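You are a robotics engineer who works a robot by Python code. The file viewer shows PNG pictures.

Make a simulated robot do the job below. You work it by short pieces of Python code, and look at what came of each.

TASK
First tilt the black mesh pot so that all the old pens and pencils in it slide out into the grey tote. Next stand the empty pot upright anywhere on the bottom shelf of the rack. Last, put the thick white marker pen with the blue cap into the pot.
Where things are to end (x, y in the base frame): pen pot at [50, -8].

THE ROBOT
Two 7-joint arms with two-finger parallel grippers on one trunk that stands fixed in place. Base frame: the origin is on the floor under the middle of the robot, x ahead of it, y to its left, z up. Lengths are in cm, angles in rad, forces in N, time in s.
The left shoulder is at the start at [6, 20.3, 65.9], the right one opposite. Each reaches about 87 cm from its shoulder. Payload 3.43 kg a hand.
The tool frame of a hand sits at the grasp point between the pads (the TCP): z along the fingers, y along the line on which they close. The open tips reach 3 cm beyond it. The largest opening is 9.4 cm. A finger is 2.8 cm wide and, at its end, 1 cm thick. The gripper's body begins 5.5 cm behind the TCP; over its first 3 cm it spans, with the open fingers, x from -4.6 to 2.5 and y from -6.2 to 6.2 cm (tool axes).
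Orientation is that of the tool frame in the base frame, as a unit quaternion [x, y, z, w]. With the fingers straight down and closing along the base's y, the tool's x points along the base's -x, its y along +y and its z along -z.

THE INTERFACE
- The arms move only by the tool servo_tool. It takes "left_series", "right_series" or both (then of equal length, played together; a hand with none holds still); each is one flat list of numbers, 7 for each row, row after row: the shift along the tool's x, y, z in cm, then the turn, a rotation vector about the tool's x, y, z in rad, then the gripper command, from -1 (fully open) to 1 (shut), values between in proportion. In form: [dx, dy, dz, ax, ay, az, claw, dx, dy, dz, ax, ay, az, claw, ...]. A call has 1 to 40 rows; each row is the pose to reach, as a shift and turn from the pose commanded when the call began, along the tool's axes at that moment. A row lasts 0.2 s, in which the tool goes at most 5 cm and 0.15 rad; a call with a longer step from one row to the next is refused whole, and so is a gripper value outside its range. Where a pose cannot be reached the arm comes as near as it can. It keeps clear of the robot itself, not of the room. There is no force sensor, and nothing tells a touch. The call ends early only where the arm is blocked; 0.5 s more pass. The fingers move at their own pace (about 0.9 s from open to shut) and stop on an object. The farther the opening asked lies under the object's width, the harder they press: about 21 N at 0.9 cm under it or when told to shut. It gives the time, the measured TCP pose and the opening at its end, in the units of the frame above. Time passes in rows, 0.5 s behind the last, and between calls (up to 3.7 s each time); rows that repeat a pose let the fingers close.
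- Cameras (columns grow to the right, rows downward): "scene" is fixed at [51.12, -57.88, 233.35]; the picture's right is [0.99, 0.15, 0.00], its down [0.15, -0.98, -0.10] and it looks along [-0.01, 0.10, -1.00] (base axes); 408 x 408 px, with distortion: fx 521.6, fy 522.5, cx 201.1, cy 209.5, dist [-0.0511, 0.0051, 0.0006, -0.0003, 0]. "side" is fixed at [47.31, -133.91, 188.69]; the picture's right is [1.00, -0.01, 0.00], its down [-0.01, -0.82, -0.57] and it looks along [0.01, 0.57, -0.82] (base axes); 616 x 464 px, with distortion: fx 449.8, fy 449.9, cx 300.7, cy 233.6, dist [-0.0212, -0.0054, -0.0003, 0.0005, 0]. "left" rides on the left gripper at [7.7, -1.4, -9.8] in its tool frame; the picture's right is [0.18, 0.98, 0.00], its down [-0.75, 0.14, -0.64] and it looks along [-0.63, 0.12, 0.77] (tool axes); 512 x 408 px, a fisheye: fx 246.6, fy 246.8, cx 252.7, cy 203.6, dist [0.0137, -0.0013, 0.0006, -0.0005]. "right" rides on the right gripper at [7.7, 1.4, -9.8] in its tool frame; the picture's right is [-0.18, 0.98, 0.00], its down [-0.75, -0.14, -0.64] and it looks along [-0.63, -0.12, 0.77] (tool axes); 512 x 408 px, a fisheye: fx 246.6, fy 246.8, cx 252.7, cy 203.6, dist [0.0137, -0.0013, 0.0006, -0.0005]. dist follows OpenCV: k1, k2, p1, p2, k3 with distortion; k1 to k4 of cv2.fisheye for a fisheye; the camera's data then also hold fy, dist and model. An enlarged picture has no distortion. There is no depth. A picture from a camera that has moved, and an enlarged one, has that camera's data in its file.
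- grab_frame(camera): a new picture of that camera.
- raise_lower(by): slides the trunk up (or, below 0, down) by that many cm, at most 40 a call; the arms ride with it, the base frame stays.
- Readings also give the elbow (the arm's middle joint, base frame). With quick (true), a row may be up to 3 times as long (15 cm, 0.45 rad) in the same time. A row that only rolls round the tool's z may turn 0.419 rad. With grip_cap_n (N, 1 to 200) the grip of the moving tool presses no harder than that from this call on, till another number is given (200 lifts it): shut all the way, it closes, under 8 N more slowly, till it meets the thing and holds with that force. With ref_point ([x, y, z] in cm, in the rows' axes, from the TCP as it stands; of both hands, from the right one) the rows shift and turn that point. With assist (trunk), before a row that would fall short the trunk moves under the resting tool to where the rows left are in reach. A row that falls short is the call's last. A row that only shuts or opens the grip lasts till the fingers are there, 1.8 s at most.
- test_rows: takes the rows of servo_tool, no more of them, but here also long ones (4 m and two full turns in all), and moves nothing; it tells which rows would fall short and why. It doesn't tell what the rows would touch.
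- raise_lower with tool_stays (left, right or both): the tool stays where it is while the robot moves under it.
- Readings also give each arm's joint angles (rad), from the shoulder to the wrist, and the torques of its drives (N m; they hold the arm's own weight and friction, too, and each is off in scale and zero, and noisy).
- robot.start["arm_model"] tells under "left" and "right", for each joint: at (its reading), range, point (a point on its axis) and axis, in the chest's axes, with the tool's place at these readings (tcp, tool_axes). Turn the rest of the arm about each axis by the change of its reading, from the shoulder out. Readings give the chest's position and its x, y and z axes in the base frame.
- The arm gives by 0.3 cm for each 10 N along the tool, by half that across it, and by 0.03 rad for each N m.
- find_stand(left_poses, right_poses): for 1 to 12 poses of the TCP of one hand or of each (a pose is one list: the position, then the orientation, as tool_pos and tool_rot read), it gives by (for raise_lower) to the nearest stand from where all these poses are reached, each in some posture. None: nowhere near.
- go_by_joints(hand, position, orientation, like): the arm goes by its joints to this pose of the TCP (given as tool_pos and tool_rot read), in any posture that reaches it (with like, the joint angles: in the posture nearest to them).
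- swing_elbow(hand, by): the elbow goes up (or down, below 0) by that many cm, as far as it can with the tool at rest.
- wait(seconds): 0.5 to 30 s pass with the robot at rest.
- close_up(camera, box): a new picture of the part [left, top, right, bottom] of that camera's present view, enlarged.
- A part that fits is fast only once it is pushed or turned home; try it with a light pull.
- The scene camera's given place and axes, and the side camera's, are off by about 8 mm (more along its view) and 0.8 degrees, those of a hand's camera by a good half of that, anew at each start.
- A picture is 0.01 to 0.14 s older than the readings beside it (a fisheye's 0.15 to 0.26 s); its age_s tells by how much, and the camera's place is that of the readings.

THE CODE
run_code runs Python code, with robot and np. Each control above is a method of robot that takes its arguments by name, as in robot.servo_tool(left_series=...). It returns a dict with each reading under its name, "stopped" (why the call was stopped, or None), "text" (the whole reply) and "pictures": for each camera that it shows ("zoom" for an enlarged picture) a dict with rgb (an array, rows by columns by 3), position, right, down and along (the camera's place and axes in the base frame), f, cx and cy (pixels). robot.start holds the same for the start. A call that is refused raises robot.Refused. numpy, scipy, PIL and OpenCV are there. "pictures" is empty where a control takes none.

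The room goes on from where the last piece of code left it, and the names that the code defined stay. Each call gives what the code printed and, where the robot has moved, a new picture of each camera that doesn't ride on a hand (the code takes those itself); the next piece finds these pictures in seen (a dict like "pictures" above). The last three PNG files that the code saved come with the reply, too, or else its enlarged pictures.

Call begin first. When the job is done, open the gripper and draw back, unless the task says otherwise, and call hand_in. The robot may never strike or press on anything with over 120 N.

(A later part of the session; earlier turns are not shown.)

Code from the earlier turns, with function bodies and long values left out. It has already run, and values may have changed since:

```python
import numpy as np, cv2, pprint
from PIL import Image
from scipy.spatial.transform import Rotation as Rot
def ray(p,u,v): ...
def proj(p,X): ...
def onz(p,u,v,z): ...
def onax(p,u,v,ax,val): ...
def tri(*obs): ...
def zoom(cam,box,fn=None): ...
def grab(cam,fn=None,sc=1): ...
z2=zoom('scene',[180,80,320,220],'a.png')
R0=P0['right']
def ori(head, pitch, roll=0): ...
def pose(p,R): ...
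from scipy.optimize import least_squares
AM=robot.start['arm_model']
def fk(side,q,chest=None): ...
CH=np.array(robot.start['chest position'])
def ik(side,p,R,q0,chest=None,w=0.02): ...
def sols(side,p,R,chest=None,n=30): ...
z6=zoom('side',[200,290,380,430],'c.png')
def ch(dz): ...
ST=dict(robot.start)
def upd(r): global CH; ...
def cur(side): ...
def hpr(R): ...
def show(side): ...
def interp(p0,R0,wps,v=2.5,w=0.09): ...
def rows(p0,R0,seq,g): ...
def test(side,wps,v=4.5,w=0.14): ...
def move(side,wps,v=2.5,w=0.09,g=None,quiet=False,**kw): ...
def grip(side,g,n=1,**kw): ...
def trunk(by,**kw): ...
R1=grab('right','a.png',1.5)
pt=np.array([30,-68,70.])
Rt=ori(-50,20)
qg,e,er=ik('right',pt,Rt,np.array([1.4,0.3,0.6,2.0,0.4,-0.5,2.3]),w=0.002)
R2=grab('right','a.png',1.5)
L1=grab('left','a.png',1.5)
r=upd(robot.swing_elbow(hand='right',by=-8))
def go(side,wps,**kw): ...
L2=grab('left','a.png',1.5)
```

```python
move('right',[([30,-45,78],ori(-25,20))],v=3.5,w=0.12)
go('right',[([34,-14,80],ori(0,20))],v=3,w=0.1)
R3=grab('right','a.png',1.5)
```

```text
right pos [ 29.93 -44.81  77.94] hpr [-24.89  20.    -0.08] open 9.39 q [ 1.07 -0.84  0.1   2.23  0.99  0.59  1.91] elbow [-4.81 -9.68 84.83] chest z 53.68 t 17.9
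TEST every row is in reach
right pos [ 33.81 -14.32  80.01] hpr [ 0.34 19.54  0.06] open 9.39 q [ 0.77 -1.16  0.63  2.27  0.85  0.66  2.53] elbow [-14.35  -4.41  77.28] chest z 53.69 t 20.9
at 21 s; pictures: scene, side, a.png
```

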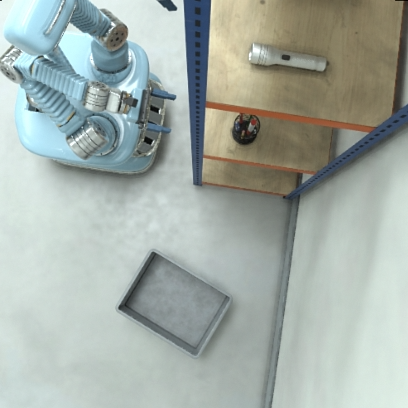

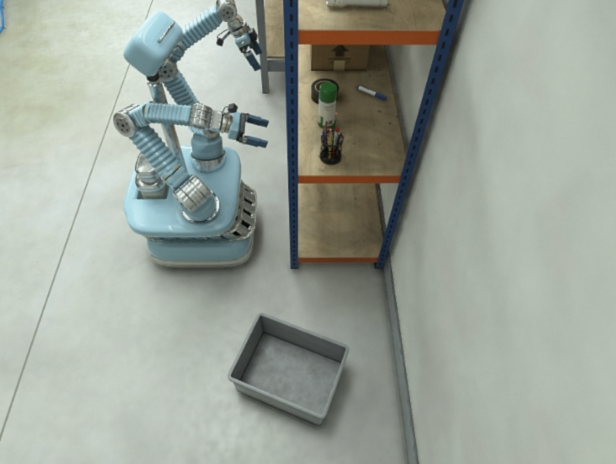

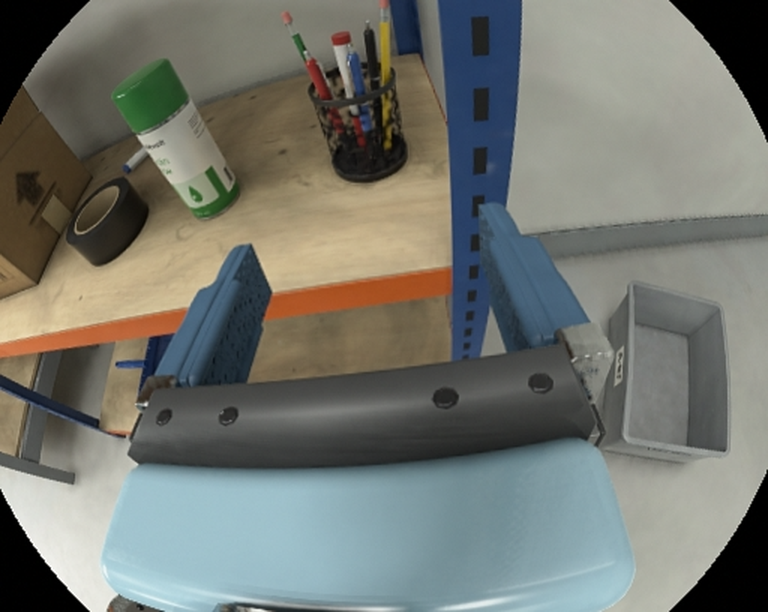

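```python
def sim(side,q,wps,chest=None,W=None,every=0):
    chest=CH if chest is None else chest
    q=np.array(q,float);p0,R0,_=fk(side,q,chest);rg=np.array(AM[side]['range']);out=[]
    for k,(p,R) in enumerate(interp(p0,R0,wps,1.0,0.04)):
        for it in range(3):
            t,Rt,_=fk(side,q,chest);e=np.r_[(p-t)/100,(R*Rt.inv()).as_rotvec()]
            J=np.zeros((6,7))
            for i in range(7):
                d=np.zeros(7);d[i]=1e-4;t2,R2_,_=fk(side,q+d,chest);J[:,i]=np.r_[(t2-t)/100,(R2_*Rt.inv()).as_rotvec()]/1e-4
            q=np.clip(q+J.T@np.linalg.solve(J@J.T+1e-5*np.eye(6),e),rg[:,0],rg[:,1])
        out.append(q.copy())
        if every and k%every==0: print('  ',p,q,fk(side,q,chest)[2][3])
    print('sim end',q,'elbow',fk(side,q,chest)[2][3],'err',np.linalg.norm(fk(side,q,chest)[0]-p).round(2))
    return out
o=sim('right',[0.19,-0.4,-0.64,2.0,1.21,-0.16,1.49],[([30,-45,78],ori(-25,20))])
o=sim('right',[1.07,-0.84,0.1,2.23,0.99,0.59,1.91],[([34,-14,80],ori(0,20))])
z7=zoom('right',[180,0,360,130],'a.png')
z8=zoom('left',[0,0,200,160],'b.png')
z9=zoom('side',[280,110,360,190],'c.png')
```

```text
sim end [ 1.08 -0.83  0.12  2.22  1.    0.59  1.9 ] elbow [-4.58 -9.95 85.07] err 0.0
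sim end [ 0.99 -1.29  0.59  2.26  1.1   0.87  2.34] elbow [-10.16   1.88  74.96] err 0.0
at 21 s; pictures: a.png, b.png, c.png
```

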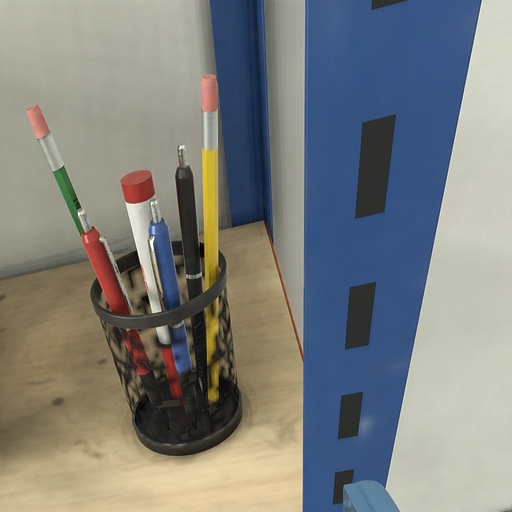

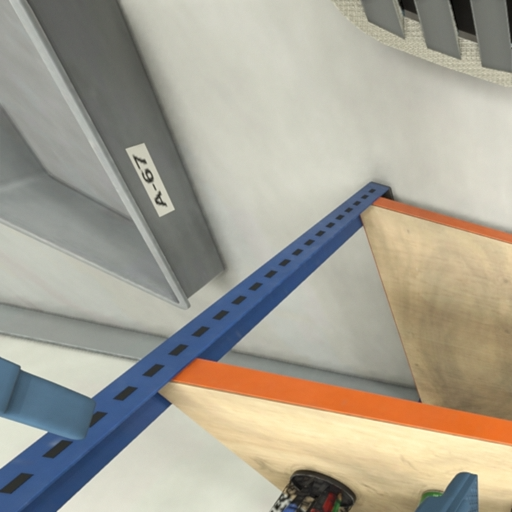

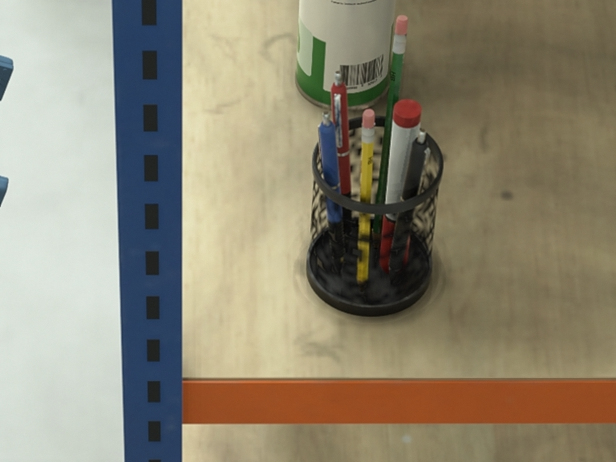

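```python
print('yellow top',tri((z7,209,78),(z9,369,113)),tri((z7,209,78),(z9,369,113),(z2,184,150),(L2,74/1.5,247/1.5)))
print('green top',tri((z7,34,109),(z9,402,18)),tri((z7,34,109),(L2,125/1.5,261/1.5)))
print('red marker',tri((z7,136,177),(z9,407,107)))
print('rim c',tri((z7,159,285),(z9,378,165)))
def circ(pic,pts,z):
    X=np.array([onz(pic,u,v,z)[:2] for u,v in pts]);A=np.c_[2*X,np.ones(len(X))];s=np.linalg.lstsq(A,(X**2).sum(1),rcond=None)[0]
    return s[:2],np.sqrt(s[2]+s[0]**2+s[1]**2).round(2)
for zz in (75,75.5,76,76.5):
    print(zz,circ(z7,[(90,292),(104,313),(140,320),(180,311),(215,291),(227,268),(178,241),(102,268)],zz),circ(z9,[(312,165),(330,193),(378,206),(425,193),(444,163),(378,116)],zz))
for zz in (65.5,66,66.5):
    print(zz,circ(z7,[(134,428),(150,448),(185,455),(222,443),(242,412)],zz),circ(z9,[(307,275),(326,302),(370,317),(414,303),(432,275)],zz))
print('shelf corner',tri((R3,450/1.5,266/1.5),(z8,172,381)))
print('post left edge at x=44.5..',[onax(z7,304,400,0,x) for x in (44,45,46)],'right',[onax(z7,405,400,0,x) for x in (44,45,46)])
print('side post',[onax(z9,u,379,1,-24.5) for u in (124,183)])
print('front edge mid', [onz(R3,u/1.5,v/1.5,66.2) for u,v in [(450,266),(272,293),(0,343)]],[onz(z8,u,v,66.2) for u,v in [(172,381),(511,443)]])
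print('front edge bottom',[onz(z8,u,v,10.2) for u,v in [(374,206),(511,244)]],[onz(L1,u/1.5,v/1.5,10.2) for u,v in [(240,106),(400,122),(580,172)]])
```

```text
yellow top (array([ 58.7 , -17.39,  83.23]), [0.79, 0.79]) (array([ 58.37, -17.69,  83.05]), [1.18, 0.47, 1.07, 0.47])
green top (array([60.96, -9.14, 83.31]), [0.78, 0.78]) (array([60.17, -8.64, 83.61]), [0.47, 0.47])
red marker (array([ 61.39, -13.11,  79.8 ]), [0.8, 0.8])
rim c (array([ 59.97, -13.18,  75.12]), [0.83, 0.83])
75 (array([ 62.71, -12.39]), np.float64(4.56)) (array([ 59.67, -13.82]), np.float64(4.08))
75.5 (array([ 61.58, -12.5 ]), np.float64(4.42)) (array([ 59.61, -14.35]), np.float64(4.06))
76 (array([ 60.44, -12.61]), np.float64(4.27)) (array([ 59.56, -14.88]), np.float64(4.04))
76.5 (array([ 59.31, -12.72]), np.float64(4.13)) (array([ 59.5 , -15.41]), np.float64(4.02))
65.5 (array([ 61.63, -12.43]), np.float64(4.28)) (array([ 59.69, -14.  ]), np.float64(4.09))
66 (array([ 60.95, -12.5 ]), np.float64(4.2)) (array([ 59.64, -14.49]), np.float64(4.07))
66.5 (array([ 60.26, -12.57]), np.float64(4.11)) (array([ 59.59, -14.97]), np.float64(4.06))
shelf corner (array([ 43.75, -18.35,  66.58]), [0.56, 0.56])
post left edge at x=44.5.. [array([ 44.  , -18.54,  78.15]), array([ 45.  , -18.71,  77.41]), array([ 46.  , -18.87,  76.67])] right [array([ 44.  , -22.34,  77.32]), array([ 45.  , -22.73,  76.53]), array([ 46.  , -23.12,  75.73])]
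side post [array([ 43.75, -24.5 ,  66.8 ]), array([ 47.45, -24.5 ,  66.76])]
front edge mid [array([ 44.7 , -18.35,  66.2 ]), array([44.73, -3.06, 66.2 ]), array([44.93, 49.11, 66.2 ])] [array([ 43.36, -18.52,  66.2 ]), array([42.96, 16.84, 66.2 ])]
front edge bottom [array([ 43.14, -18.52,  10.2 ]), array([43.04,  8.2 , 10.2 ])] [array([ 42.62, -19.05,  10.2 ]), array([41.34, 22.78, 10.2 ]), array([41.26, 77.08, 10.2 ])]
at 21 s; pictures: none, as the robot has not moved
```

```python
route=[([42,-6.4,76],ori(-20,18)),([58.2,-12.3,72.5],ori(-20,18)),([58.2,-12.3,75],ori(-20,18)),([42,-6.4,76],ori(-20,18)),([34,-8,76],ori(-20,18)),([33,-35,74],ori(-35,18)),([36,-58,55],ori(-50,18)),([42,-72,32],ori(-55,18))]
q=ST['right_joint angles']
for wp in route: q=sim('right',q,[wp])[-1]
print('alt start')
s=sols('right',[42,-6.4,76],ori(-20,18),n=20)
```

```text
sim end [ 1.2  -1.47  0.97  2.1   0.93  0.68  3.  ] elbow [-3.68  8.58 70.29] err 0.84
sim end [ 1.6  -1.24  1.28  1.89  1.14  0.34  2.83] elbow [10.17  5.68 76.18] err 0.0
sim end [ 1.61 -1.25  1.22  1.83  1.1   0.42  2.87] elbow [10.56  5.76 76.01] err 0.0
sim end [ 1.2  -1.47  0.97  2.1   0.93  0.68  3.  ] elbow [-3.64  8.59 70.29] err 0.87
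sim end [ 0.99 -1.47  0.86  2.24  0.78  0.74  3.  ] elbow [-10.49   5.77  69.6 ] err 1.67
sim end [ 1.03 -1.06  0.5   2.46  0.67  0.21  2.61] elbow [-7.39 -3.3  80.84] err 0.0
sim end [ 0.77 -0.08 -0.05  2.43  0.14 -0.74  2.81] elbow [  6.17 -32.63  86.01] err 0.0
sim end [ 0.94  0.76 -0.08  1.82 -0.01 -0.98  3.  ] elbow [ 21.09 -47.92  67.6 ] err 0.0
alt start
[-2.11  0.13 -1.16  2.09 -1.42  1.25 -1.36] elbow [  5.63 -25.44  87.93] margin 0.15
[-1.86  0.09 -0.89  2.09  1.69 -1.3   1.79] elbow [  6.94 -26.34  87.76] margin 0.39
[-1.34  0.06 -0.33  2.09  1.67 -1.35  1.8 ] elbow [  8.19 -27.13  87.54] margin 0.47
[-0.95  0.06  0.07  2.09 -1.49  1.38 -1.34] elbow [  8.8  -27.49  87.41] margin 0.47
[-0.93  0.06  0.09  2.09  1.66 -1.38  1.8 ] elbow [  8.83 -27.5   87.41] margin 0.47
[-0.83  0.06  0.19  2.09  1.65 -1.38  1.8 ] elbow [  8.98 -27.59  87.38] margin 0.47
[-0.41  0.07  0.63  2.09  1.64 -1.41  1.8 ] elbow [  9.78 -28.03  87.19] margin 0.47
[-0.37  0.07  0.67  2.09  1.63 -1.42  1.8 ] elbow [  9.87 -28.07  87.17] margin 0.47
[ 1.11 -1.36  1.08  2.09  0.64  0.54 -3.  ] elbow [-6.18  6.04 72.71] margin 0.0
[ 1.11 -1.36  1.08  2.09  0.64  0.54 -3.  ] elbow [-6.18  6.04 72.71] margin 0.0
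[ 1.09 -1.33  1.1   2.09  0.56  0.52 -2.93] elbow [-6.58  5.23 73.55] margin 0.07
[ 0.86 -0.25  1.72  2.09  1.8  -1.12  1.75] elbow [  2.59 -22.97  88.06] margin 0.47
[ 0.89 -0.2   1.79  2.09  1.77 -1.17  1.77] elbow [  3.73 -23.95  88.06] margin 0.47
[ 1.57 -0.07  2.56  2.09  1.68 -1.33  1.79] elbow [  7.74 -26.85  87.62] margin 0.0
at 21 s; pictures: none, as the robot has not moved
```

```python
def iksw(side,p,R,q0,elb,chest=None):
    rg=np.array(AM[side]['range']);q0=np.array(q0,float);p=np.array(p,float)
    def f(q):
        t,Rt,pts=fk(side,q,chest)
        return np.r_[(t-p)/1,(Rt*R.inv()).as_rotvec()*20,0.01*(pts[3]-elb),0.001*(q-q0)]
    s=least_squares(f,np.clip(q0,rg[:,0]+1e-3,rg[:,1]-1e-3),bounds=(rg[:,0],rg[:,1]));return s.x
side_p=np.array([26,-55,74.]);side_R=ori(-60,18)
for elb in ([-5,-40,80],[-10,-42,72]):
  for q0 in ([0.3,-0.2,0.2,2.2,1.2,-0.7,1.6],):
    qs=iksw('right',side_p,side_R,q0,np.array(elb));print('start',qs,fk('right',qs)[2][3])
    q=qs
    for wp in [([30,-25,77],ori(-50,18)),([33,-8,77],ori(-30,18))]+route: q=sim('right',q,[wp])[-1]
```

```text
start [-0.34 -0.82 -0.37  2.3   1.33 -1.15  1.34] [-15.2  -37.49  75.06]
sim end [-0.43 -0.38  0.46  2.31  1.84 -1.68  1.75] elbow [ -3.67 -33.95  84.03] err 0.0
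sim end [-0.56  0.01  0.69  2.14  1.82 -1.73  1.88] elbow [  7.12 -28.6   87.26] err 0.0
sim end [-0.45  0.07  0.59  2.09  1.64 -1.41  1.8 ] elbow [  9.69 -27.98  87.21] err 0.0
sim end [-0.23  0.27  0.41  1.89  1.36 -1.1   1.77] elbow [ 17.42 -27.27  85.53] err 0.0
sim end [-0.24  0.25  0.42  1.83  1.42 -1.1   1.69] elbow [ 16.9  -27.32  85.71] err 0.0
sim end [-0.45  0.07  0.59  2.09  1.64 -1.41  1.8 ] elbow [  9.69 -27.98  87.21] err 0.0
sim end [-0.52 -0.11  0.66  2.23  1.8  -1.47  1.8 ] elbow [  3.82 -30.63  86.66] err 0.0
sim end [-0.38 -0.7   0.04  2.46  1.61 -1.07  1.45] elbow [-12.16 -36.53  78.35] err 0.0
sim end [-0.63 -0.39 -1.25  2.43  0.42 -0.86  2.27] elbow [ -1.74 -40.49  80.7 ] err 0.0
sim end [-1.46 -1.05 -2.18  1.82 -0.03 -0.97  2.16] elbow [  5.51 -54.52  57.68] err 0.0
start [-0.6  -0.9  -0.43  2.3   1.27 -1.36  1.28] [-13.89 -42.76  70.99]
sim end [-0.74 -0.34  0.23  2.31  1.8  -1.79  1.78] elbow [ -0.78 -36.23  83.67] err 0.0
sim end [-0.86  0.01  0.39  2.14  1.82 -1.72  1.88] elbow [  7.05 -28.58  87.27] err 0.0
sim end [-0.75  0.06  0.28  2.09  1.65 -1.39  1.8 ] elbow [  9.12 -27.67  87.35] err 0.0
sim end [-0.51  0.25  0.08  1.89  1.41 -1.02  1.79] elbow [ 16.13 -25.58  86.3 ] err 0.0
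sim end [-0.51  0.24  0.1   1.83  1.46 -1.03  1.7 ] elbow [ 15.65 -25.74  86.43] err 0.0
sim end [-0.75  0.06  0.28  2.09  1.65 -1.39  1.8 ] elbow [  9.12 -27.67  87.35] err 0.0
sim end [-0.83 -0.09  0.37  2.23  1.78 -1.51  1.81] elbow [  4.93 -31.06  86.56] err 0.0
sim end [-0.65 -0.7  -0.09  2.46  1.56 -1.25  1.45] elbow [ -9.39 -41.29  76.53] err 0.0
sim end [-0.82 -0.68 -1.27  2.43  0.54 -1.01  1.91] elbow [ -5.85 -46.02  73.56] err 0.0
sim end [-1.37 -1.2  -1.98  1.82 -0.03 -0.96  1.93] elbow [  2.51 -54.57  52.95] err 0.0
at 21 s; pictures: none, as the robot has not moved
```

```python
ok=go('right',[([30,-45,78],ori(-25,20)),([26,-62,72],ori(-55,18))],v=3.5,w=0.12)
qs=iksw('right',side_p,side_R,[0.3,-0.2,0.2,2.2,1.2,-0.7,1.6],np.array([-5,-40,80]))
q0=np.array(ST['right_joint angles'])
for f in np.linspace(0,1,6):
    t,R,pts=fk('right',q0+(qs-q0)*f);print(t,'wrist',pts[5],'elbow',pts[3])
```

```text
TEST every row is in reach
right pos [ 25.58 -62.01  72.1 ] hpr [-55.05  18.31  -0.09] open 9.39 q [ 0.81 -0.54 -0.15  2.19  0.77 -0.09  2.1 ] elbow [ -4.39 -21.77  86.74] chest z 53.69 t 24.9
[ 25.43 -61.94  72.36] wrist [ 14.3  -45.94  78.71] elbow [ -4.64 -21.54  86.68]
[ 26.52 -60.51  75.91] wrist [ 15.24 -43.79  79.58] elbow [ -8.22 -22.94  85.22]
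[ 26.54 -59.16  77.89] wrist [ 15.71 -41.9   80.18] elbow [-11.4  -25.4   83.28]
[ 26.13 -57.95  78.12] wrist [ 15.9  -40.34  80.5 ] elbow [-13.83 -28.8   80.88]
[ 25.86 -56.67  76.7 ] wrist [ 16.03 -39.11  80.54] elbow [-15.17 -32.94  78.11]
[ 26. -55.  74.] wrist [ 16.25 -38.11  80.33] elbow [-15.2  -37.51  75.08]
at 25 s; pictures: scene, side
```

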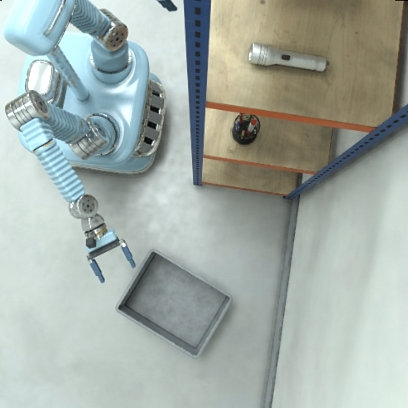

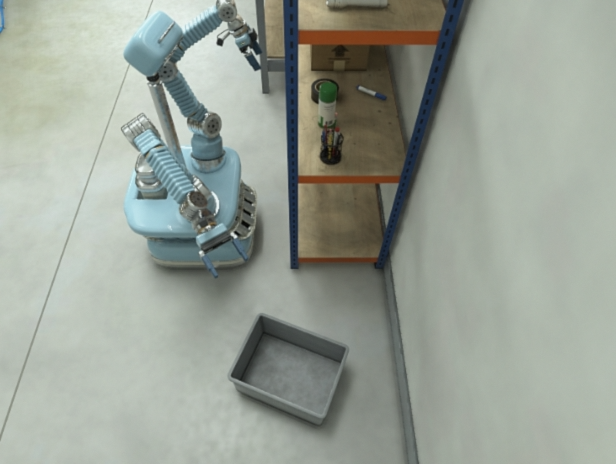

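```python
r=upd(robot.go_by_joints(hand='right',position=list(side_p),orientation=list(side_R.as_quat()),like=[float(a) for a in qs]));print(r['stopped']);show('right')
if ST['right_joint angles'][5]<-0.6:
    ok=go('right',[([30,-25,77],ori(-45,18)),([33,-6,77],ori(-25,18))],v=3,w=0.1)
    R4=grab('right','a.png',1.5)
```

```text
None
right pos [ 25.88 -55.13  74.01] hpr [-60.23  18.13   0.12] open 9.39 q [-0.28 -0.81 -0.35  2.3   1.35 -1.1   1.35] elbow [-15.12 -36.41  76.32] chest z 53.68 t 27.3
TEST every row is in reach
right pos [32.84 -5.68 76.84] hpr [-25.14  18.16  -0.47] open 9.39 q [-0.49  0.03  0.81  2.13  1.82 -1.7   1.86] elbow [  7.75 -27.94  87.22] chest z 53.66 t 31.4
at 31 s; pictures: scene, side, a.png
```

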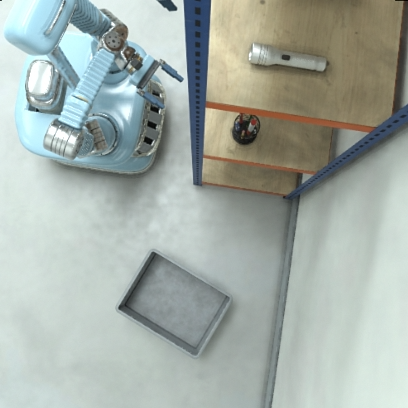

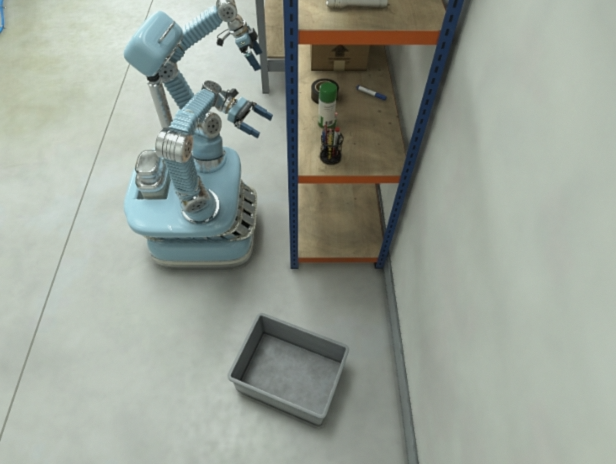

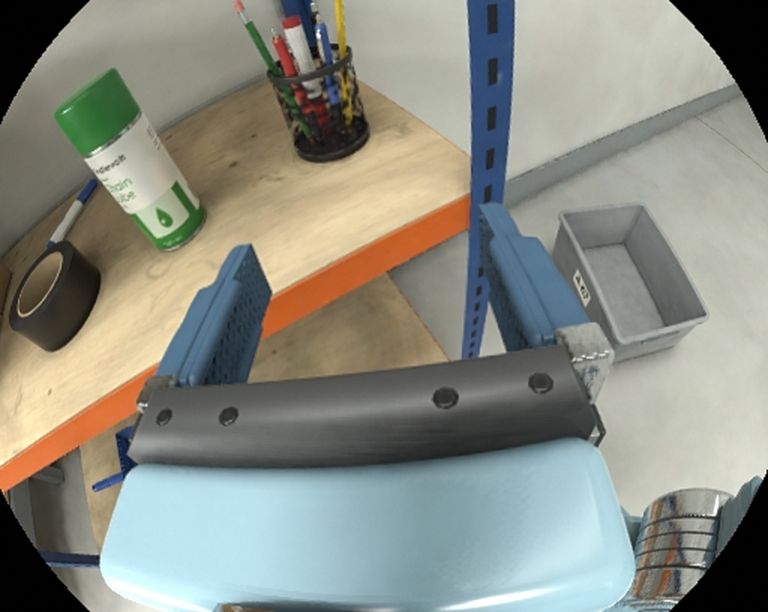

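```python
z10=zoom('right',[160,0,290,130])
ok=go('right',[([40,-5.6,76.5],ori(-20,18)),([48,-8.5,75],ori(-20,18))],v=2,w=0.1)
R5=grab('right','a.png',1.5)
z11=zoom('right',[140,0,340,200],'b.png')
Image.fromarray(z10['rgb']).save('c.png')
p,R=cur('right')
for s in (-1,1):
    for x in (-1.4,0,1.4):
        print(s,x,proj(R5,p+R.apply([x,s*4.7,3]))*1.5)
```

```text
TEST every row is in reach
right pos [48.29 -8.74 75.03] hpr [-19.74  18.06   0.33] open 9.39 q [-0.27  0.12  0.61  2.04  1.53 -1.28  1.78] elbow [ 12.24 -28.06  87.06] chest z 53.66 t 33.8
-1 -1.4 [282.36 294.88]
-1 0 [271.71 269.87]
-1 1.4 [260.44 242.55]
1 -1.4 [493.2  263.59]
1 0 [492.97 235.28]
1 1.4 [492.23 204.2 ]
at 34 s; pictures: scene, side, a.png, b.png, c.png
```

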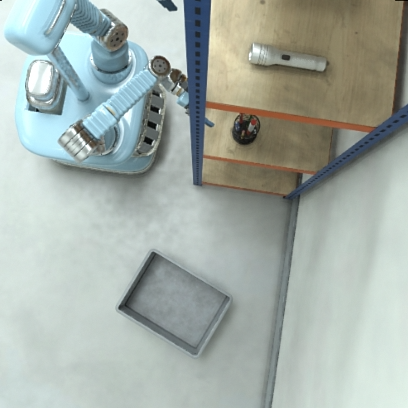

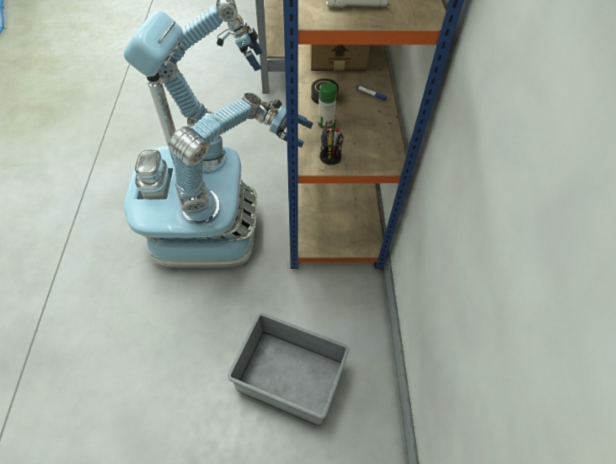

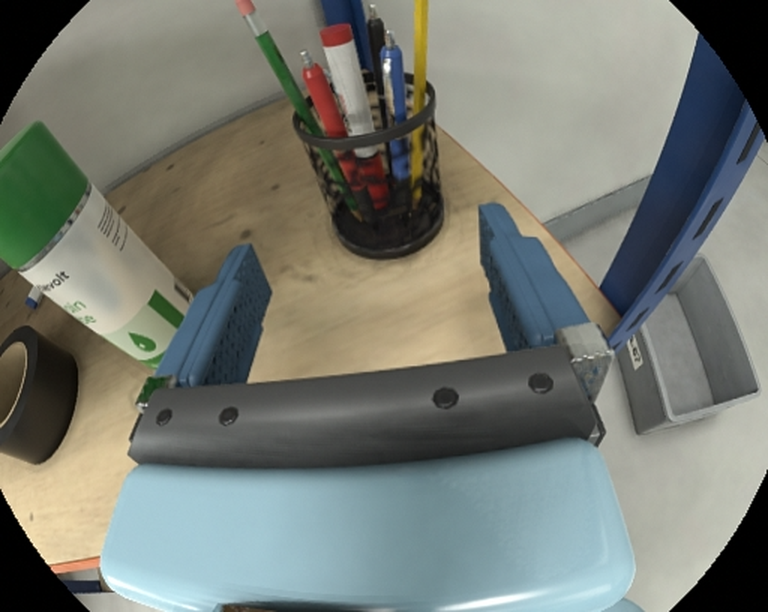

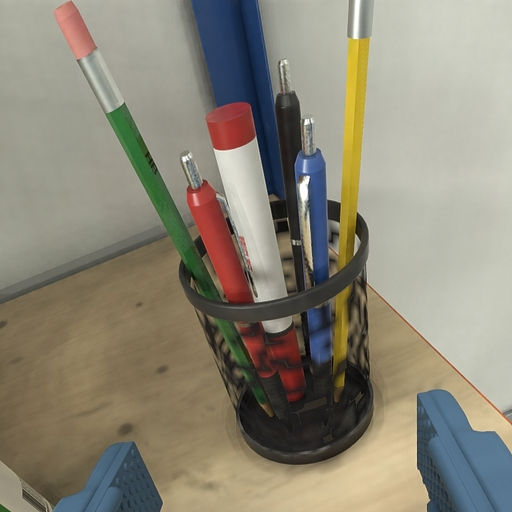

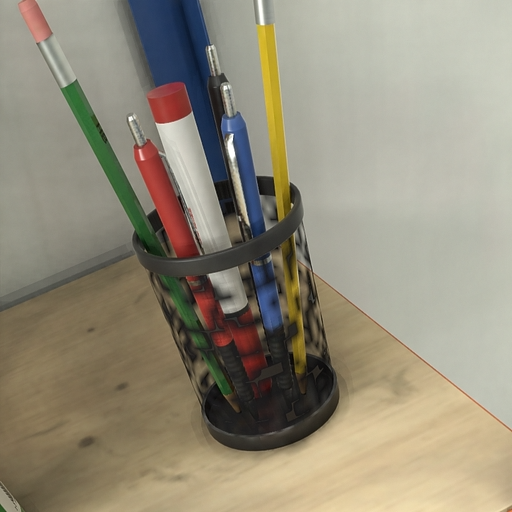

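```python
def corr(p,c):
    q=dict(p);M=np.c_[p['right'],p['down'],p['along']];M2=M@Rot.from_rotvec(c[3:]).as_matrix()
    q['position']=np.array(p['position'])+M@c[:3];q['right'],q['down'],q['along']=M2.T;return q
obs={
'redpen':[(z7,81,211),(z10,132,115),(z11,186,154)],
'mark':[(z7,136,177),(z10,167,90),(z11,228,112)],
'blue':[(z7,154,199),(z10,226,85),(z11,307,120)],
'black':[(z7,182,147),(z10,211,47),(z11,283,61)],
'gf':[(z7,59,167),(z10,69,84),(z11,115,108)],
'yf':[(z7,210,150),(z10,265,25),(z11,360,38)],
't1':[(R0,107,76),(R1,331/1.5,185/1.5),(R3,729/1.5,456/1.5),(R4,708/1.5,318/1.5),(R5,759/1.5,393/1.5)],
't2':[(R0,111,162),(R1,424/1.5,288/1.5),(R2,396/1.5,268/1.5),(R3,723/1.5,304/1.5),(R4,643/1.5,204/1.5)],
't3':[(R2,277/1.5,341/1.5),(R3,631/1.5,283/1.5),(R4,558/1.5,211/1.5)],
}
p,R=cur('right')
tips=[(p+R.apply([1.4,4.7,3]),z11,418,394),(p+R.apply([1.4,-4.7,3]),z11,133,443),(p+R.apply([-1.4,-4.7,3]),z11,162,500),(p+R.apply([-1.4,4.7,3]),z11,418,468)]
names=list(obs);X0=np.array([tri(*obs[n])[0] for n in names])
def res(x):
    c=x[:6];X=x[6:].reshape(-1,3);o=list(c[:3]/0.4)+list(c[3:]/0.008)
    for n,Xi in zip(names,X):
        for pic,u,v in obs[n]: o+=list((proj(corr(pic,c),Xi)-[u,v])/pic['f']/0.004)
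    for Xi,pic,u,v in tips: o+=list((proj(corr(pic,c),Xi)-[u,v])/pic['f']/0.005)
    return np.array(o)
s=least_squares(res,np.r_[np.zeros(6),X0.ravel()]);CR=s.x[:6];print(CR[:3],np.degrees(CR[3:]));print(dict(zip(names,s.x[6:].reshape(-1,3))));print(res(s.x))
# pot fit: circles
rimobs=[(z11,[(180,268),(187,290),(215,304),(260,305),(300,294),(340,273),(363,246),(362,220),(345,203),(280,200)],),(z10,[(134,240),(150,255),(185,259),(230,249),(270,229),(297,203),(290,183)]),(z7,[(91,290),(104,310),(140,317),(180,307),(213,288),(226,266),(178,241)])]
baseobs=[(z11,[(240,432),(262,457),(300,463),(340,450),(365,426),(373,400)]),(z10,[(207,428),(230,446),(265,450),(305,438),(331,415),(339,392)]),(z7,[(134,428),(150,448),(185,455),(222,443),(242,412)])]
def fitc(ob,x0):
    def f(x):
        o=[]
        for pic,pts in ob:
            pc=corr(pic,CR)
            for u,v in pts:
                th=np.linspace(0,2*np.pi,720);C=np.c_[x[0]+x[3]*np.cos(th),x[1]+x[3]*np.sin(th),np.full(720,x[2])]
                oo,d=ray(pc,u,v);o.append(np.min(np.linalg.norm(np.cross(C-oo,d),axis=1)))
        return np.array(o)
    s=least_squares(f,x0,diff_step=1e-3);return s.x,np.sqrt(np.mean(s.fun**2))
print(fitc(rimobs,[59.4,-13,76.4,4.05]),fitc(baseobs,[59.4,-13,66.6,4.05]))
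```

```text
[ 0.35 -0.11 -0.19] [-0.46  0.48 -0.11]
{'redpen': array([ 56.79, -10.62,  80.86]), 'mark': array([ 60.98, -13.15,  80.27]), 'blue': array([ 56.2 , -14.17,  80.79]), 'black': array([ 61.73, -15.71,  80.81]), 'gf': array([60.8 , -9.47, 81.42]), 'yf': array([ 58.34, -17.01,  81.46]), 't1': array([ 20.63, -80.89,  17.63]), 't2': array([ 56.06, -95.58,  18.2 ]), 't3': array([ 67.43, -69.22,  17.41])}
[ 0.86 -0.28 -0.46 -1.    1.04 -0.25  0.43  0.55  0.15 -0.51 -0.34  0.03  0.52  0.92 -0.2  -0.43 -0.25 -0.22  0.49  1.53 -0.13  0.08 -0.31 -0.82
  0.24  0.45  0.02 -0.27 -0.19 -0.09  0.86  1.04  0.32 -0.27 -0.71 -0.33  0.02  0.28  0.42 -0.22 -0.27 -0.06 -0.12  0.28 -0.89 -0.71 -1.15 -0.73
  0.44 -0.37  0.32 -0.15  0.92 -0.76 -0.68  0.46 -0.35 -0.3  -0.54  0.74  0.29 -1.21 -0.08 -0.03 -0.2  -1.06  0.71  1.06  0.24 -0.33  0.   -1.16
  0.67  2.17  0.01 -0.26]
(array([ 59.58, -13.25,  76.19,   3.93]), np.float64(0.0368795448255377)) (array([ 59.78, -13.25,  66.58,   4.05]), np.float64(0.07689468287154201))
at 34 s; pictures: none, as the robot has not moved
```

```python
POT=np.array([59.65,-13.25,66.6]);Rg=ori(-20,18);hd=np.array([np.cos(np.radians(-20)),np.sin(np.radians(-20)),0])
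Pg=POT+[0,0,5.5]-1.0*hd
go('right',[(Pg-8*hd+[0,0,0.5],Rg),(Pg-5*hd,Rg)],v=1.5)
move('right',[(Pg-4.5*hd,Rg)],v=1.5)
def overlay(pic,c,pts,fn,sc=2):
    im=cv2.resize(pic['rgb'],None,fx=sc,fy=sc,interpolation=cv2.INTER_CUBIC);pc=corr(pic,c)
    for X in pts:
        u,v=(proj(pc,X)+0.5)*sc-0.5;cv2.circle(im,(int(round(u)),int(round(v))),1,(255,0,255),-1)
    Image.fromarray(im).save(fn)
def ring(c,r,n=36): return [np.array(c)+[r*np.cos(t),r*np.sin(t),0] for t in np.linspace(0,2*np.pi,n,endpoint=False)]
R6=grab('right');p,R=cur('right')
overlay(R6,CR,ring(POT,4.05)+ring(POT+[0,0,9.7],4.05)+[p+R.apply([x,y,3]) for x in(-1.4,0,1.4) for y in(-4.7,4.7)],'a.png')
print('pot in tool',R.inv().apply(POT+[0,0,5.5]-p))
z=zoom('side',[260,95,360,190],'b.png')
```

```text
TEST every row is in reach
right pos [ 54.06 -11.17  72.27] hpr [-19.8   17.89  -0.15] open 9.39 q [-0.2   0.2   0.53  2.01  1.4  -1.18  1.82] elbow [ 15.27 -27.92  85.88] chest z 53.66 t 35.5
right pos [ 54.33 -11.32  71.95] hpr [-20.23  17.91  -0.14] open 9.39 q [-0.2   0.21  0.52  2.    1.39 -1.18  1.83] elbow [ 15.59 -27.94  86.05] chest z 53.66 t 36.2
pot in tool [ 1.88 -0.02  5.34]
at 36 s; pictures: scene, side, a.png, b.png
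```

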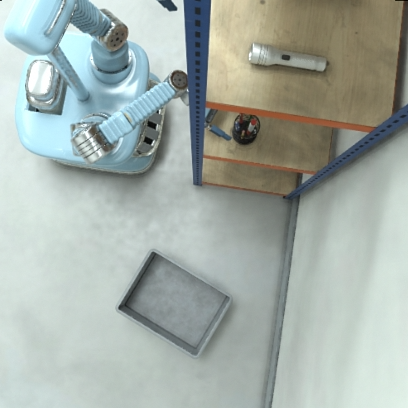

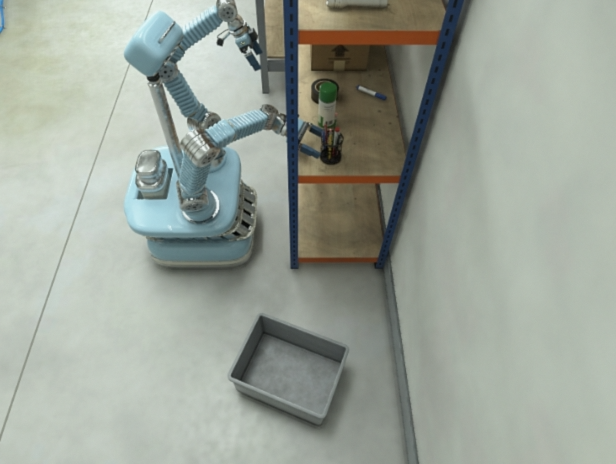

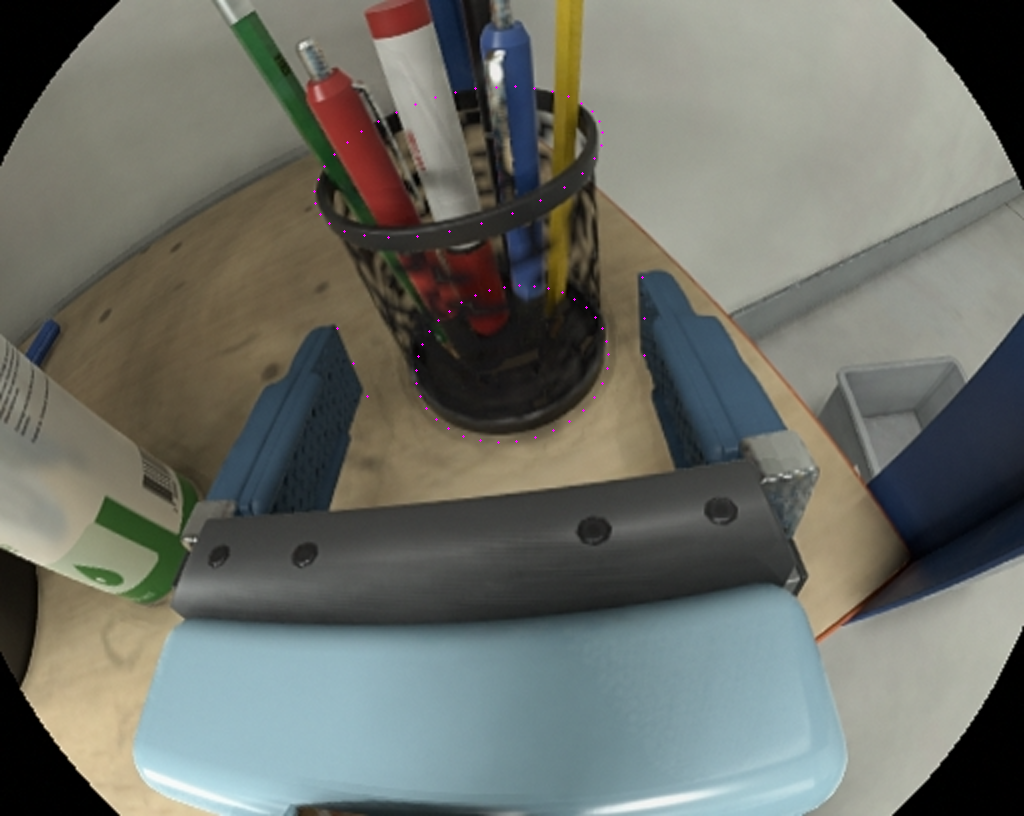

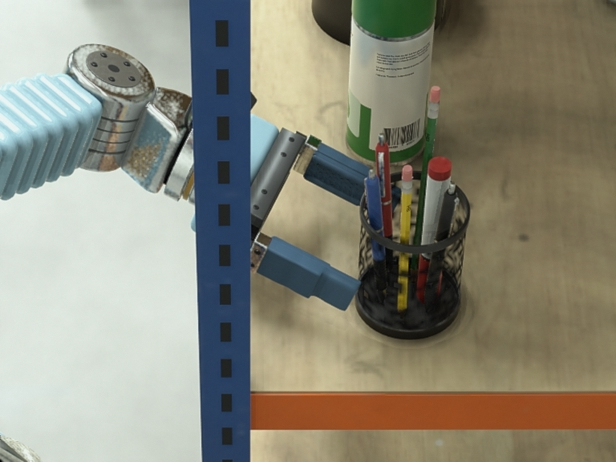

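```python
if go('right',[(Pg,Rg)],v=1.0):
    R7=grab('right');p,R=cur('right')
    overlay(R7,CR,ring(POT,4.05)+ring(POT+[0,0,9.7],4.05),'a.png',1.5)
    print('pot in tool',R.inv().apply(POT+[0,0,5.5]-p))
    grip('right',1.0,n=5,grip_cap_n=16)
    R8=grab('right');overlay(R8,CR,ring(POT,4.05)+ring(POT+[0,0,9.7],4.05),'b.png',1.5)
    z=zoom('side',[260,95,360,190],'c.png')
```

```text
TEST every row is in reach
right pos [ 58.62 -12.78  71.97] hpr [-20.32  17.9   -0.23] open 9.39 q [-0.16  0.28  0.48  1.89  1.34 -1.11  1.78] elbow [ 17.8  -27.88  85.36] chest z 53.66 t 38.0
pot in tool [0.47 0.08 1.03]
right pos [ 58.58 -12.78  72.14] hpr [-19.94  18.12   0.12] open 8.08 q [-0.15  0.27  0.48  1.89  1.35 -1.1   1.77] elbow [ 17.83 -28.1   85.26] chest z 53.66 t 39.5
at 40 s; pictures: scene, side, a.png, b.png, c.png
```

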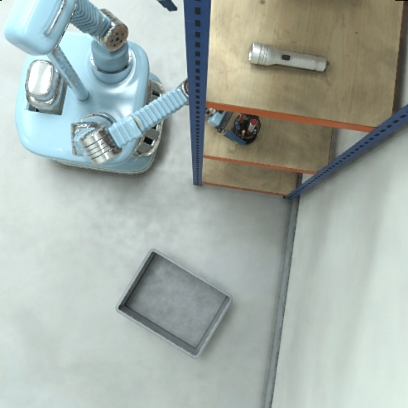

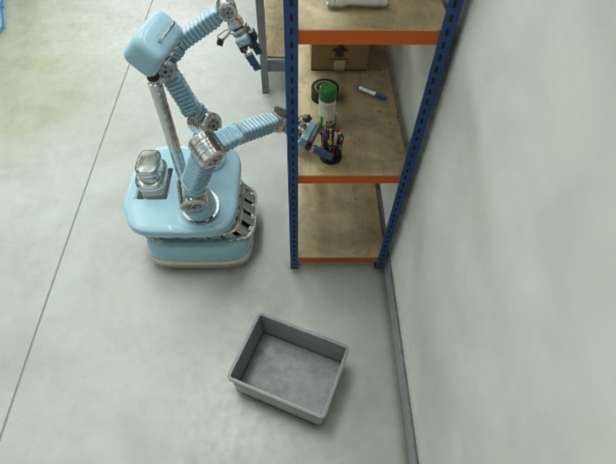

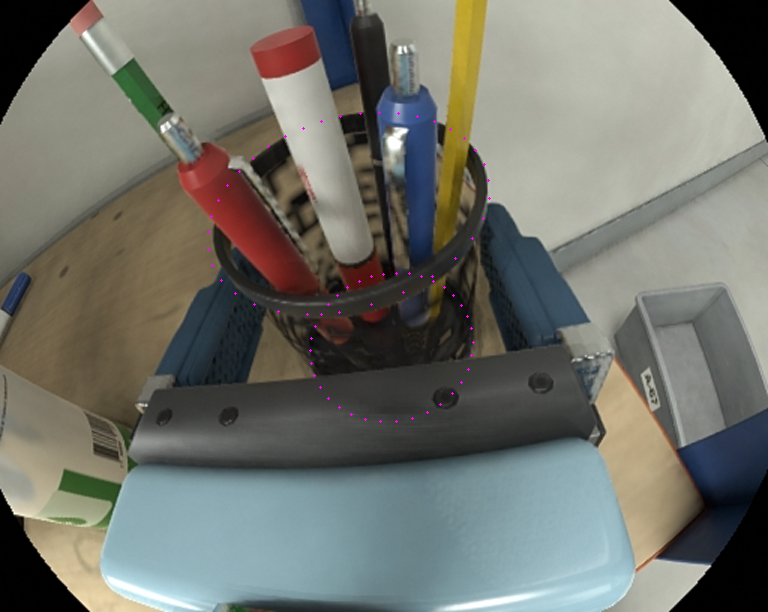

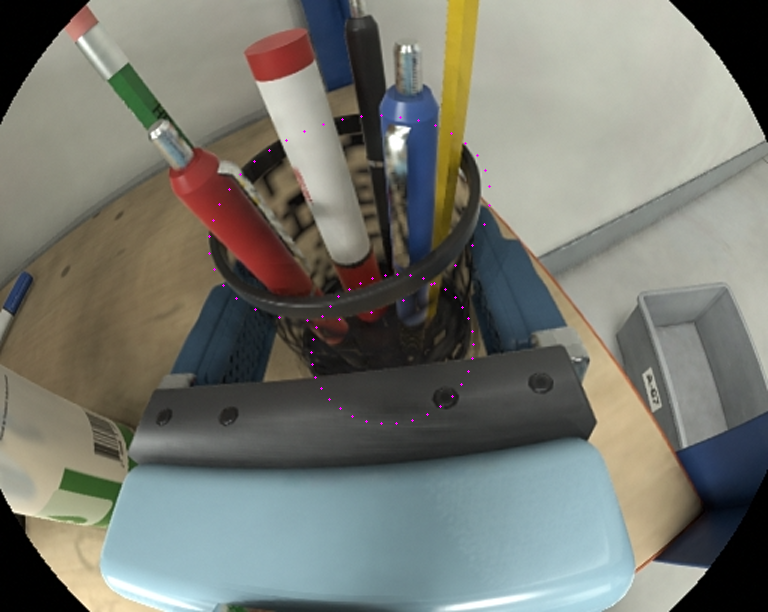

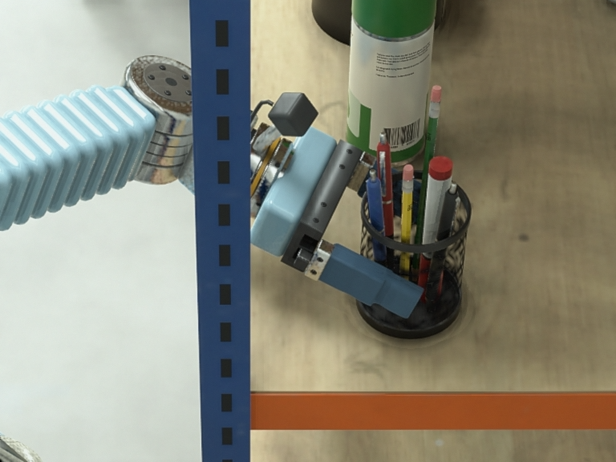

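```python
p,R=cur('right');Pgr,Rgr=p,R
POT_T=R.inv().apply(POT+[0,0.1,0]-p);AX_T=R.inv().apply([0,0,1.]);print(POT_T,AX_T)
move('right',[(Pg+[0,0,3.5],Rg)],v=1.2)
R9=grab('right','a.png',1.5)
if ST['right_opening']>7.7:
    go('right',[([42,-6.4,76],Rg),([33,-6,76],ori(-22,18))],v=2,w=0.06)
    R10=grab('right','b.png',1.5)
```

```text
[-4.91 -0.01  2.8 ] [ 0.95 -0.   -0.31]
right pos [ 58.62 -13.12  75.67] hpr [-19.79  17.73  -0.12] open 8.08 q [-0.17  0.25  0.5   1.81  1.41 -1.11  1.66] elbow [ 17.19 -27.97  85.63] chest z 53.62 t 40.9
TEST every row is in reach
right pos [33.1  -5.7  75.96] hpr [-21.84  18.03   0.25] open 8.08 q [-0.51 -0.01  0.77  2.18  1.81 -1.61  1.87] elbow [  6.8  -28.66  86.89] chest z 53.62 t 44.5
at 45 s; pictures: scene, side, a.png, b.png
```

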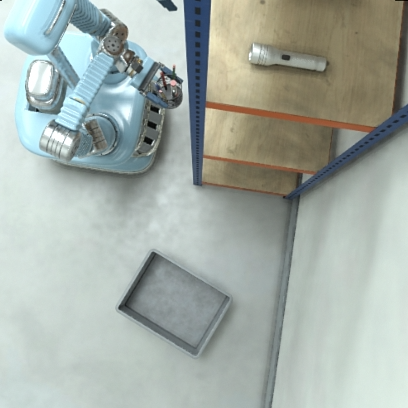

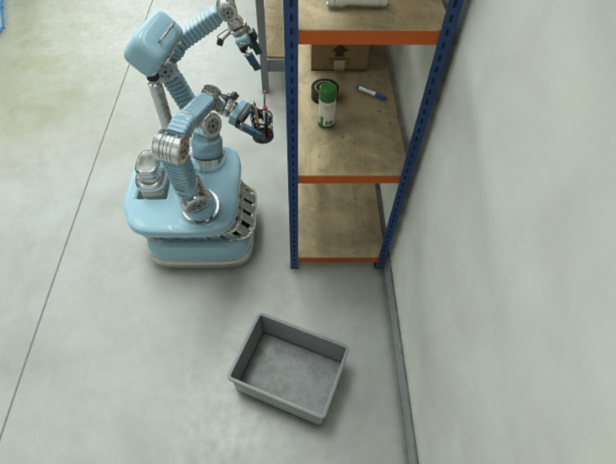

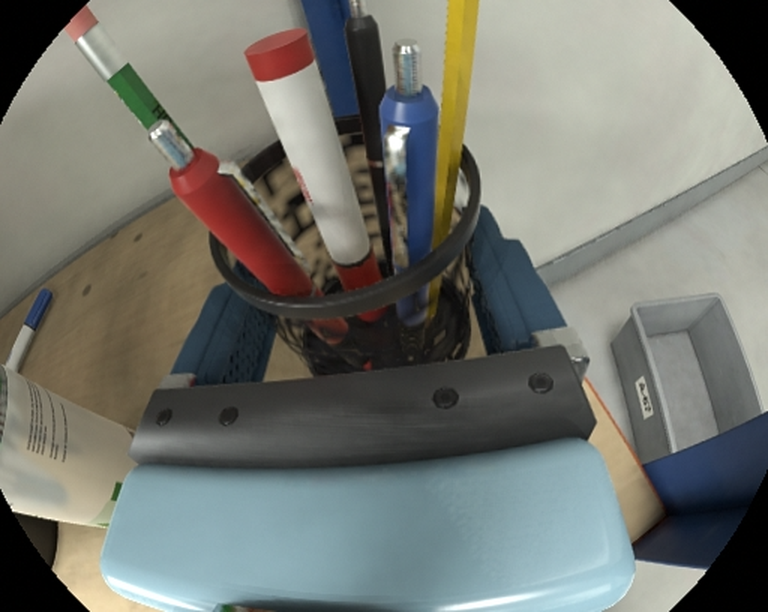

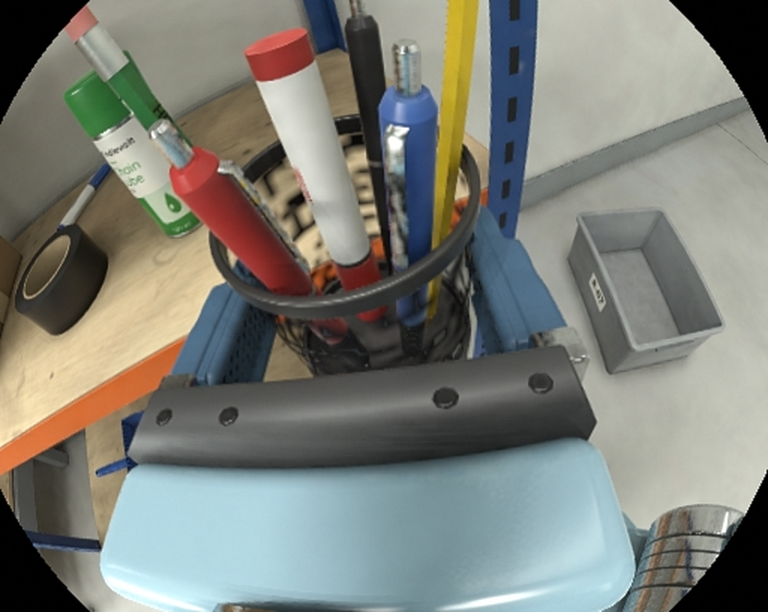

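```python
TA,TB,TC,TD=np.array([31.5,-55.]),np.array([67.4,-69.2]),np.array([56,-95.6]),np.array([20.6,-81.])
TCEN=(TA+TB+TC+TD)/4;TL=(TB-TA+TC-TD);TL/=np.linalg.norm(TL);TS=np.array([-TL[1],TL[0]])
def tl(X): X=np.array(X);d=X[:2]-TCEN;return np.array([d@TL,d@TS,X[2]])
carry=[([31,-22,76],ori(-35,18)),([33,-45,66],ori(-55,18)),([36,-64,48],ori(-72,18)),([37,-76,34],ori(-88,18))]
q=ST['right_joint angles']
for wp in carry: q=sim('right',q,[wp])[-1]
pour=[([36,-76.5,29],ori(-90,18,-45)),([35,-76.5,25],ori(-95,16,-85)),([35,-76.5,23],ori(-100,15,-110)),([35,-76.5,23],ori(-104,15,-135)),([35.5,-76.5,24],ori(-106,15,-160))]
for wp in pour:
    q=sim('right',q,[wp])[-1];p,R=np.array(wp[0]),wp[1];a=R.apply(AX_T);m=p+R.apply(POT_T+9.7*AX_T)
    print('   axis',a,'tilt',np.degrees(np.arccos(a[2])).round(0),'mouth',tl(m),'tips',tl(m+9*a),'cam',tl(p+R.apply([9.5,1.4,-10])),'body',tl(p+R.apply([0,-7,-11])),'wrist',tl(p+R.apply([0,0,-20.5])))
test('right',carry+pour)
```

```text
sim end [-0.43 -0.46  0.49  2.38  1.85 -1.43  1.66] elbow [ -6.13 -34.69  82.71] err 0.0
sim end [-0.17 -0.53 -0.19  2.56  1.24 -1.1   1.89] elbow [ -8.13 -33.97  82.15] err 0.0
sim end [ 0.11  0.32 -0.74  2.26  0.55 -0.93  2.9 ] elbow [ 18.76 -34.91  82.27] err 0.0
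sim end [ 0.5   0.85 -0.57  1.7   0.84 -0.84  2.98] elbow [ 29.45 -41.45  67.59] err 0.0
sim end [ 0.43  1.07 -0.76  1.62  0.91 -0.75  2.37] elbow [ 33.34 -39.63  61.95] err 0.0
   axis [0.67 0.09 0.73] tilt 43.0 mouth [-3.7  -3.68 31.95] tips [ 1.62 -0.67 38.55] cam [-4.17  4.6  39.42] body [-6.72  8.82 27.69] wrist [-14.12  13.92  35.33]
sim end [ 0.38  1.29 -0.92  1.51  1.15 -0.67  1.71] elbow [ 36.03 -37.11  55.68] err 0.0
   axis [0.97 0.19 0.16] tilt 81.0 mouth [-3.67 -3.17 25.4 ] tips [ 3.75  1.71 26.87] cam [-1.44  6.81 29.89] body [-10.81   7.6   21.33] wrist [-13.5   14.32  30.65]
sim end [ 0.39  1.38 -0.94  1.4   1.42 -0.66  1.12] elbow [ 36.39 -36.53  52.68] err 0.0
   axis [ 0.95  0.22 -0.24] tilt 104.0 mouth [-3.92 -3.11 21.61] tips [ 3.22  1.95 19.49] cam [-0.65  7.36 23.72] body [-12.65   7.03  19.49] wrist [-11.86  14.84  28.31]
sim end [ 0.4   1.37 -0.92  1.35  1.57 -0.69  0.54] elbow [ 36.17 -36.92  52.59] err 0.0
   axis [ 0.77  0.3  -0.57] tilt 125.0 mouth [-4.89 -3.11 20.1 ] tips [ 0.5   1.96 14.97] cam [-1.66  7.58 20.06] body [-14.3    6.57  21.07] wrist [-10.5   15.08  28.31]
sim end [ 0.41  1.34 -0.89  1.32  1.63 -0.72  0.02] elbow [ 36.02 -37.24  53.47] err 0.0
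   axis [ 0.46  0.42 -0.78] tilt 142.0 mouth [-5.97 -2.94 20.14] tips [-3.58  2.13 13.09] cam [-3.98  7.92 18.43] body [-14.99   6.15  24.53] wrist [-9.35 15.35 29.31]
TEST right hand would fall short: row 2, 3 (row 2: joint 4 at its end (1 is at the shoulder); short by 8.4 cm and 0.105 rad; another posture of the arm reaches the last pose; with assist the robot looks for a place from which the rows are in reach)
at 45 s; pictures: scene, side
```

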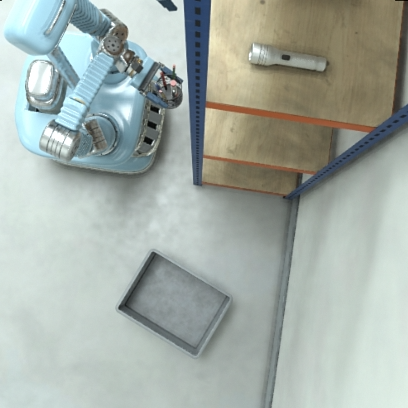

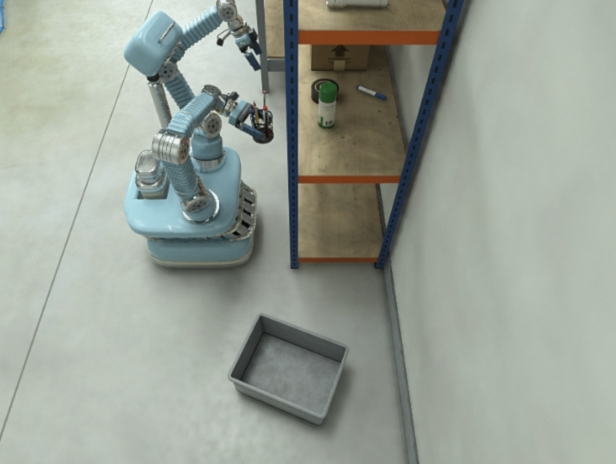

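```python
carry=[([31,-22,77],ori(-35,18)),([33,-52,76],ori(-52,18)),([36,-70,57],ori(-68,18)),([37,-76,38],ori(-85,18))]
q=ST['right_joint angles']
for wp in carry: q=sim('right',q,[wp])[-1]
test('right',carry)
go('right',carry[:2],v=2.5,w=0.06)
R11=grab('right','a.png',1.5)
```

```text
sim end [-0.43 -0.46  0.49  2.35  1.86 -1.44  1.63] elbow [ -6.11 -34.7   82.71] err 0.0
sim end [-0.28 -0.64 -0.31  2.21  1.41 -0.98  1.36] elbow [-10.77 -36.04  79.52] err 0.0
sim end [-0.29  0.22 -1.28  2.07  0.43 -0.57  2.86] elbow [ 15.04 -32.57  84.69] err 0.0
sim end [ 0.43  0.77 -0.66  1.77  0.76 -0.78  3.  ] elbow [ 28.52 -40.09  70.78] err 0.0
TEST every row is in reach
TEST every row is in reach
right pos [ 32.69 -52.16  75.94] hpr [-52.27  17.87  -0.16] open 8.08 q [-0.26 -0.65 -0.3   2.22  1.42 -0.98  1.36] elbow [-11.3  -35.74  79.25] chest z 53.78 t 49.8
at 50 s; pictures: scene, side, a.png
```

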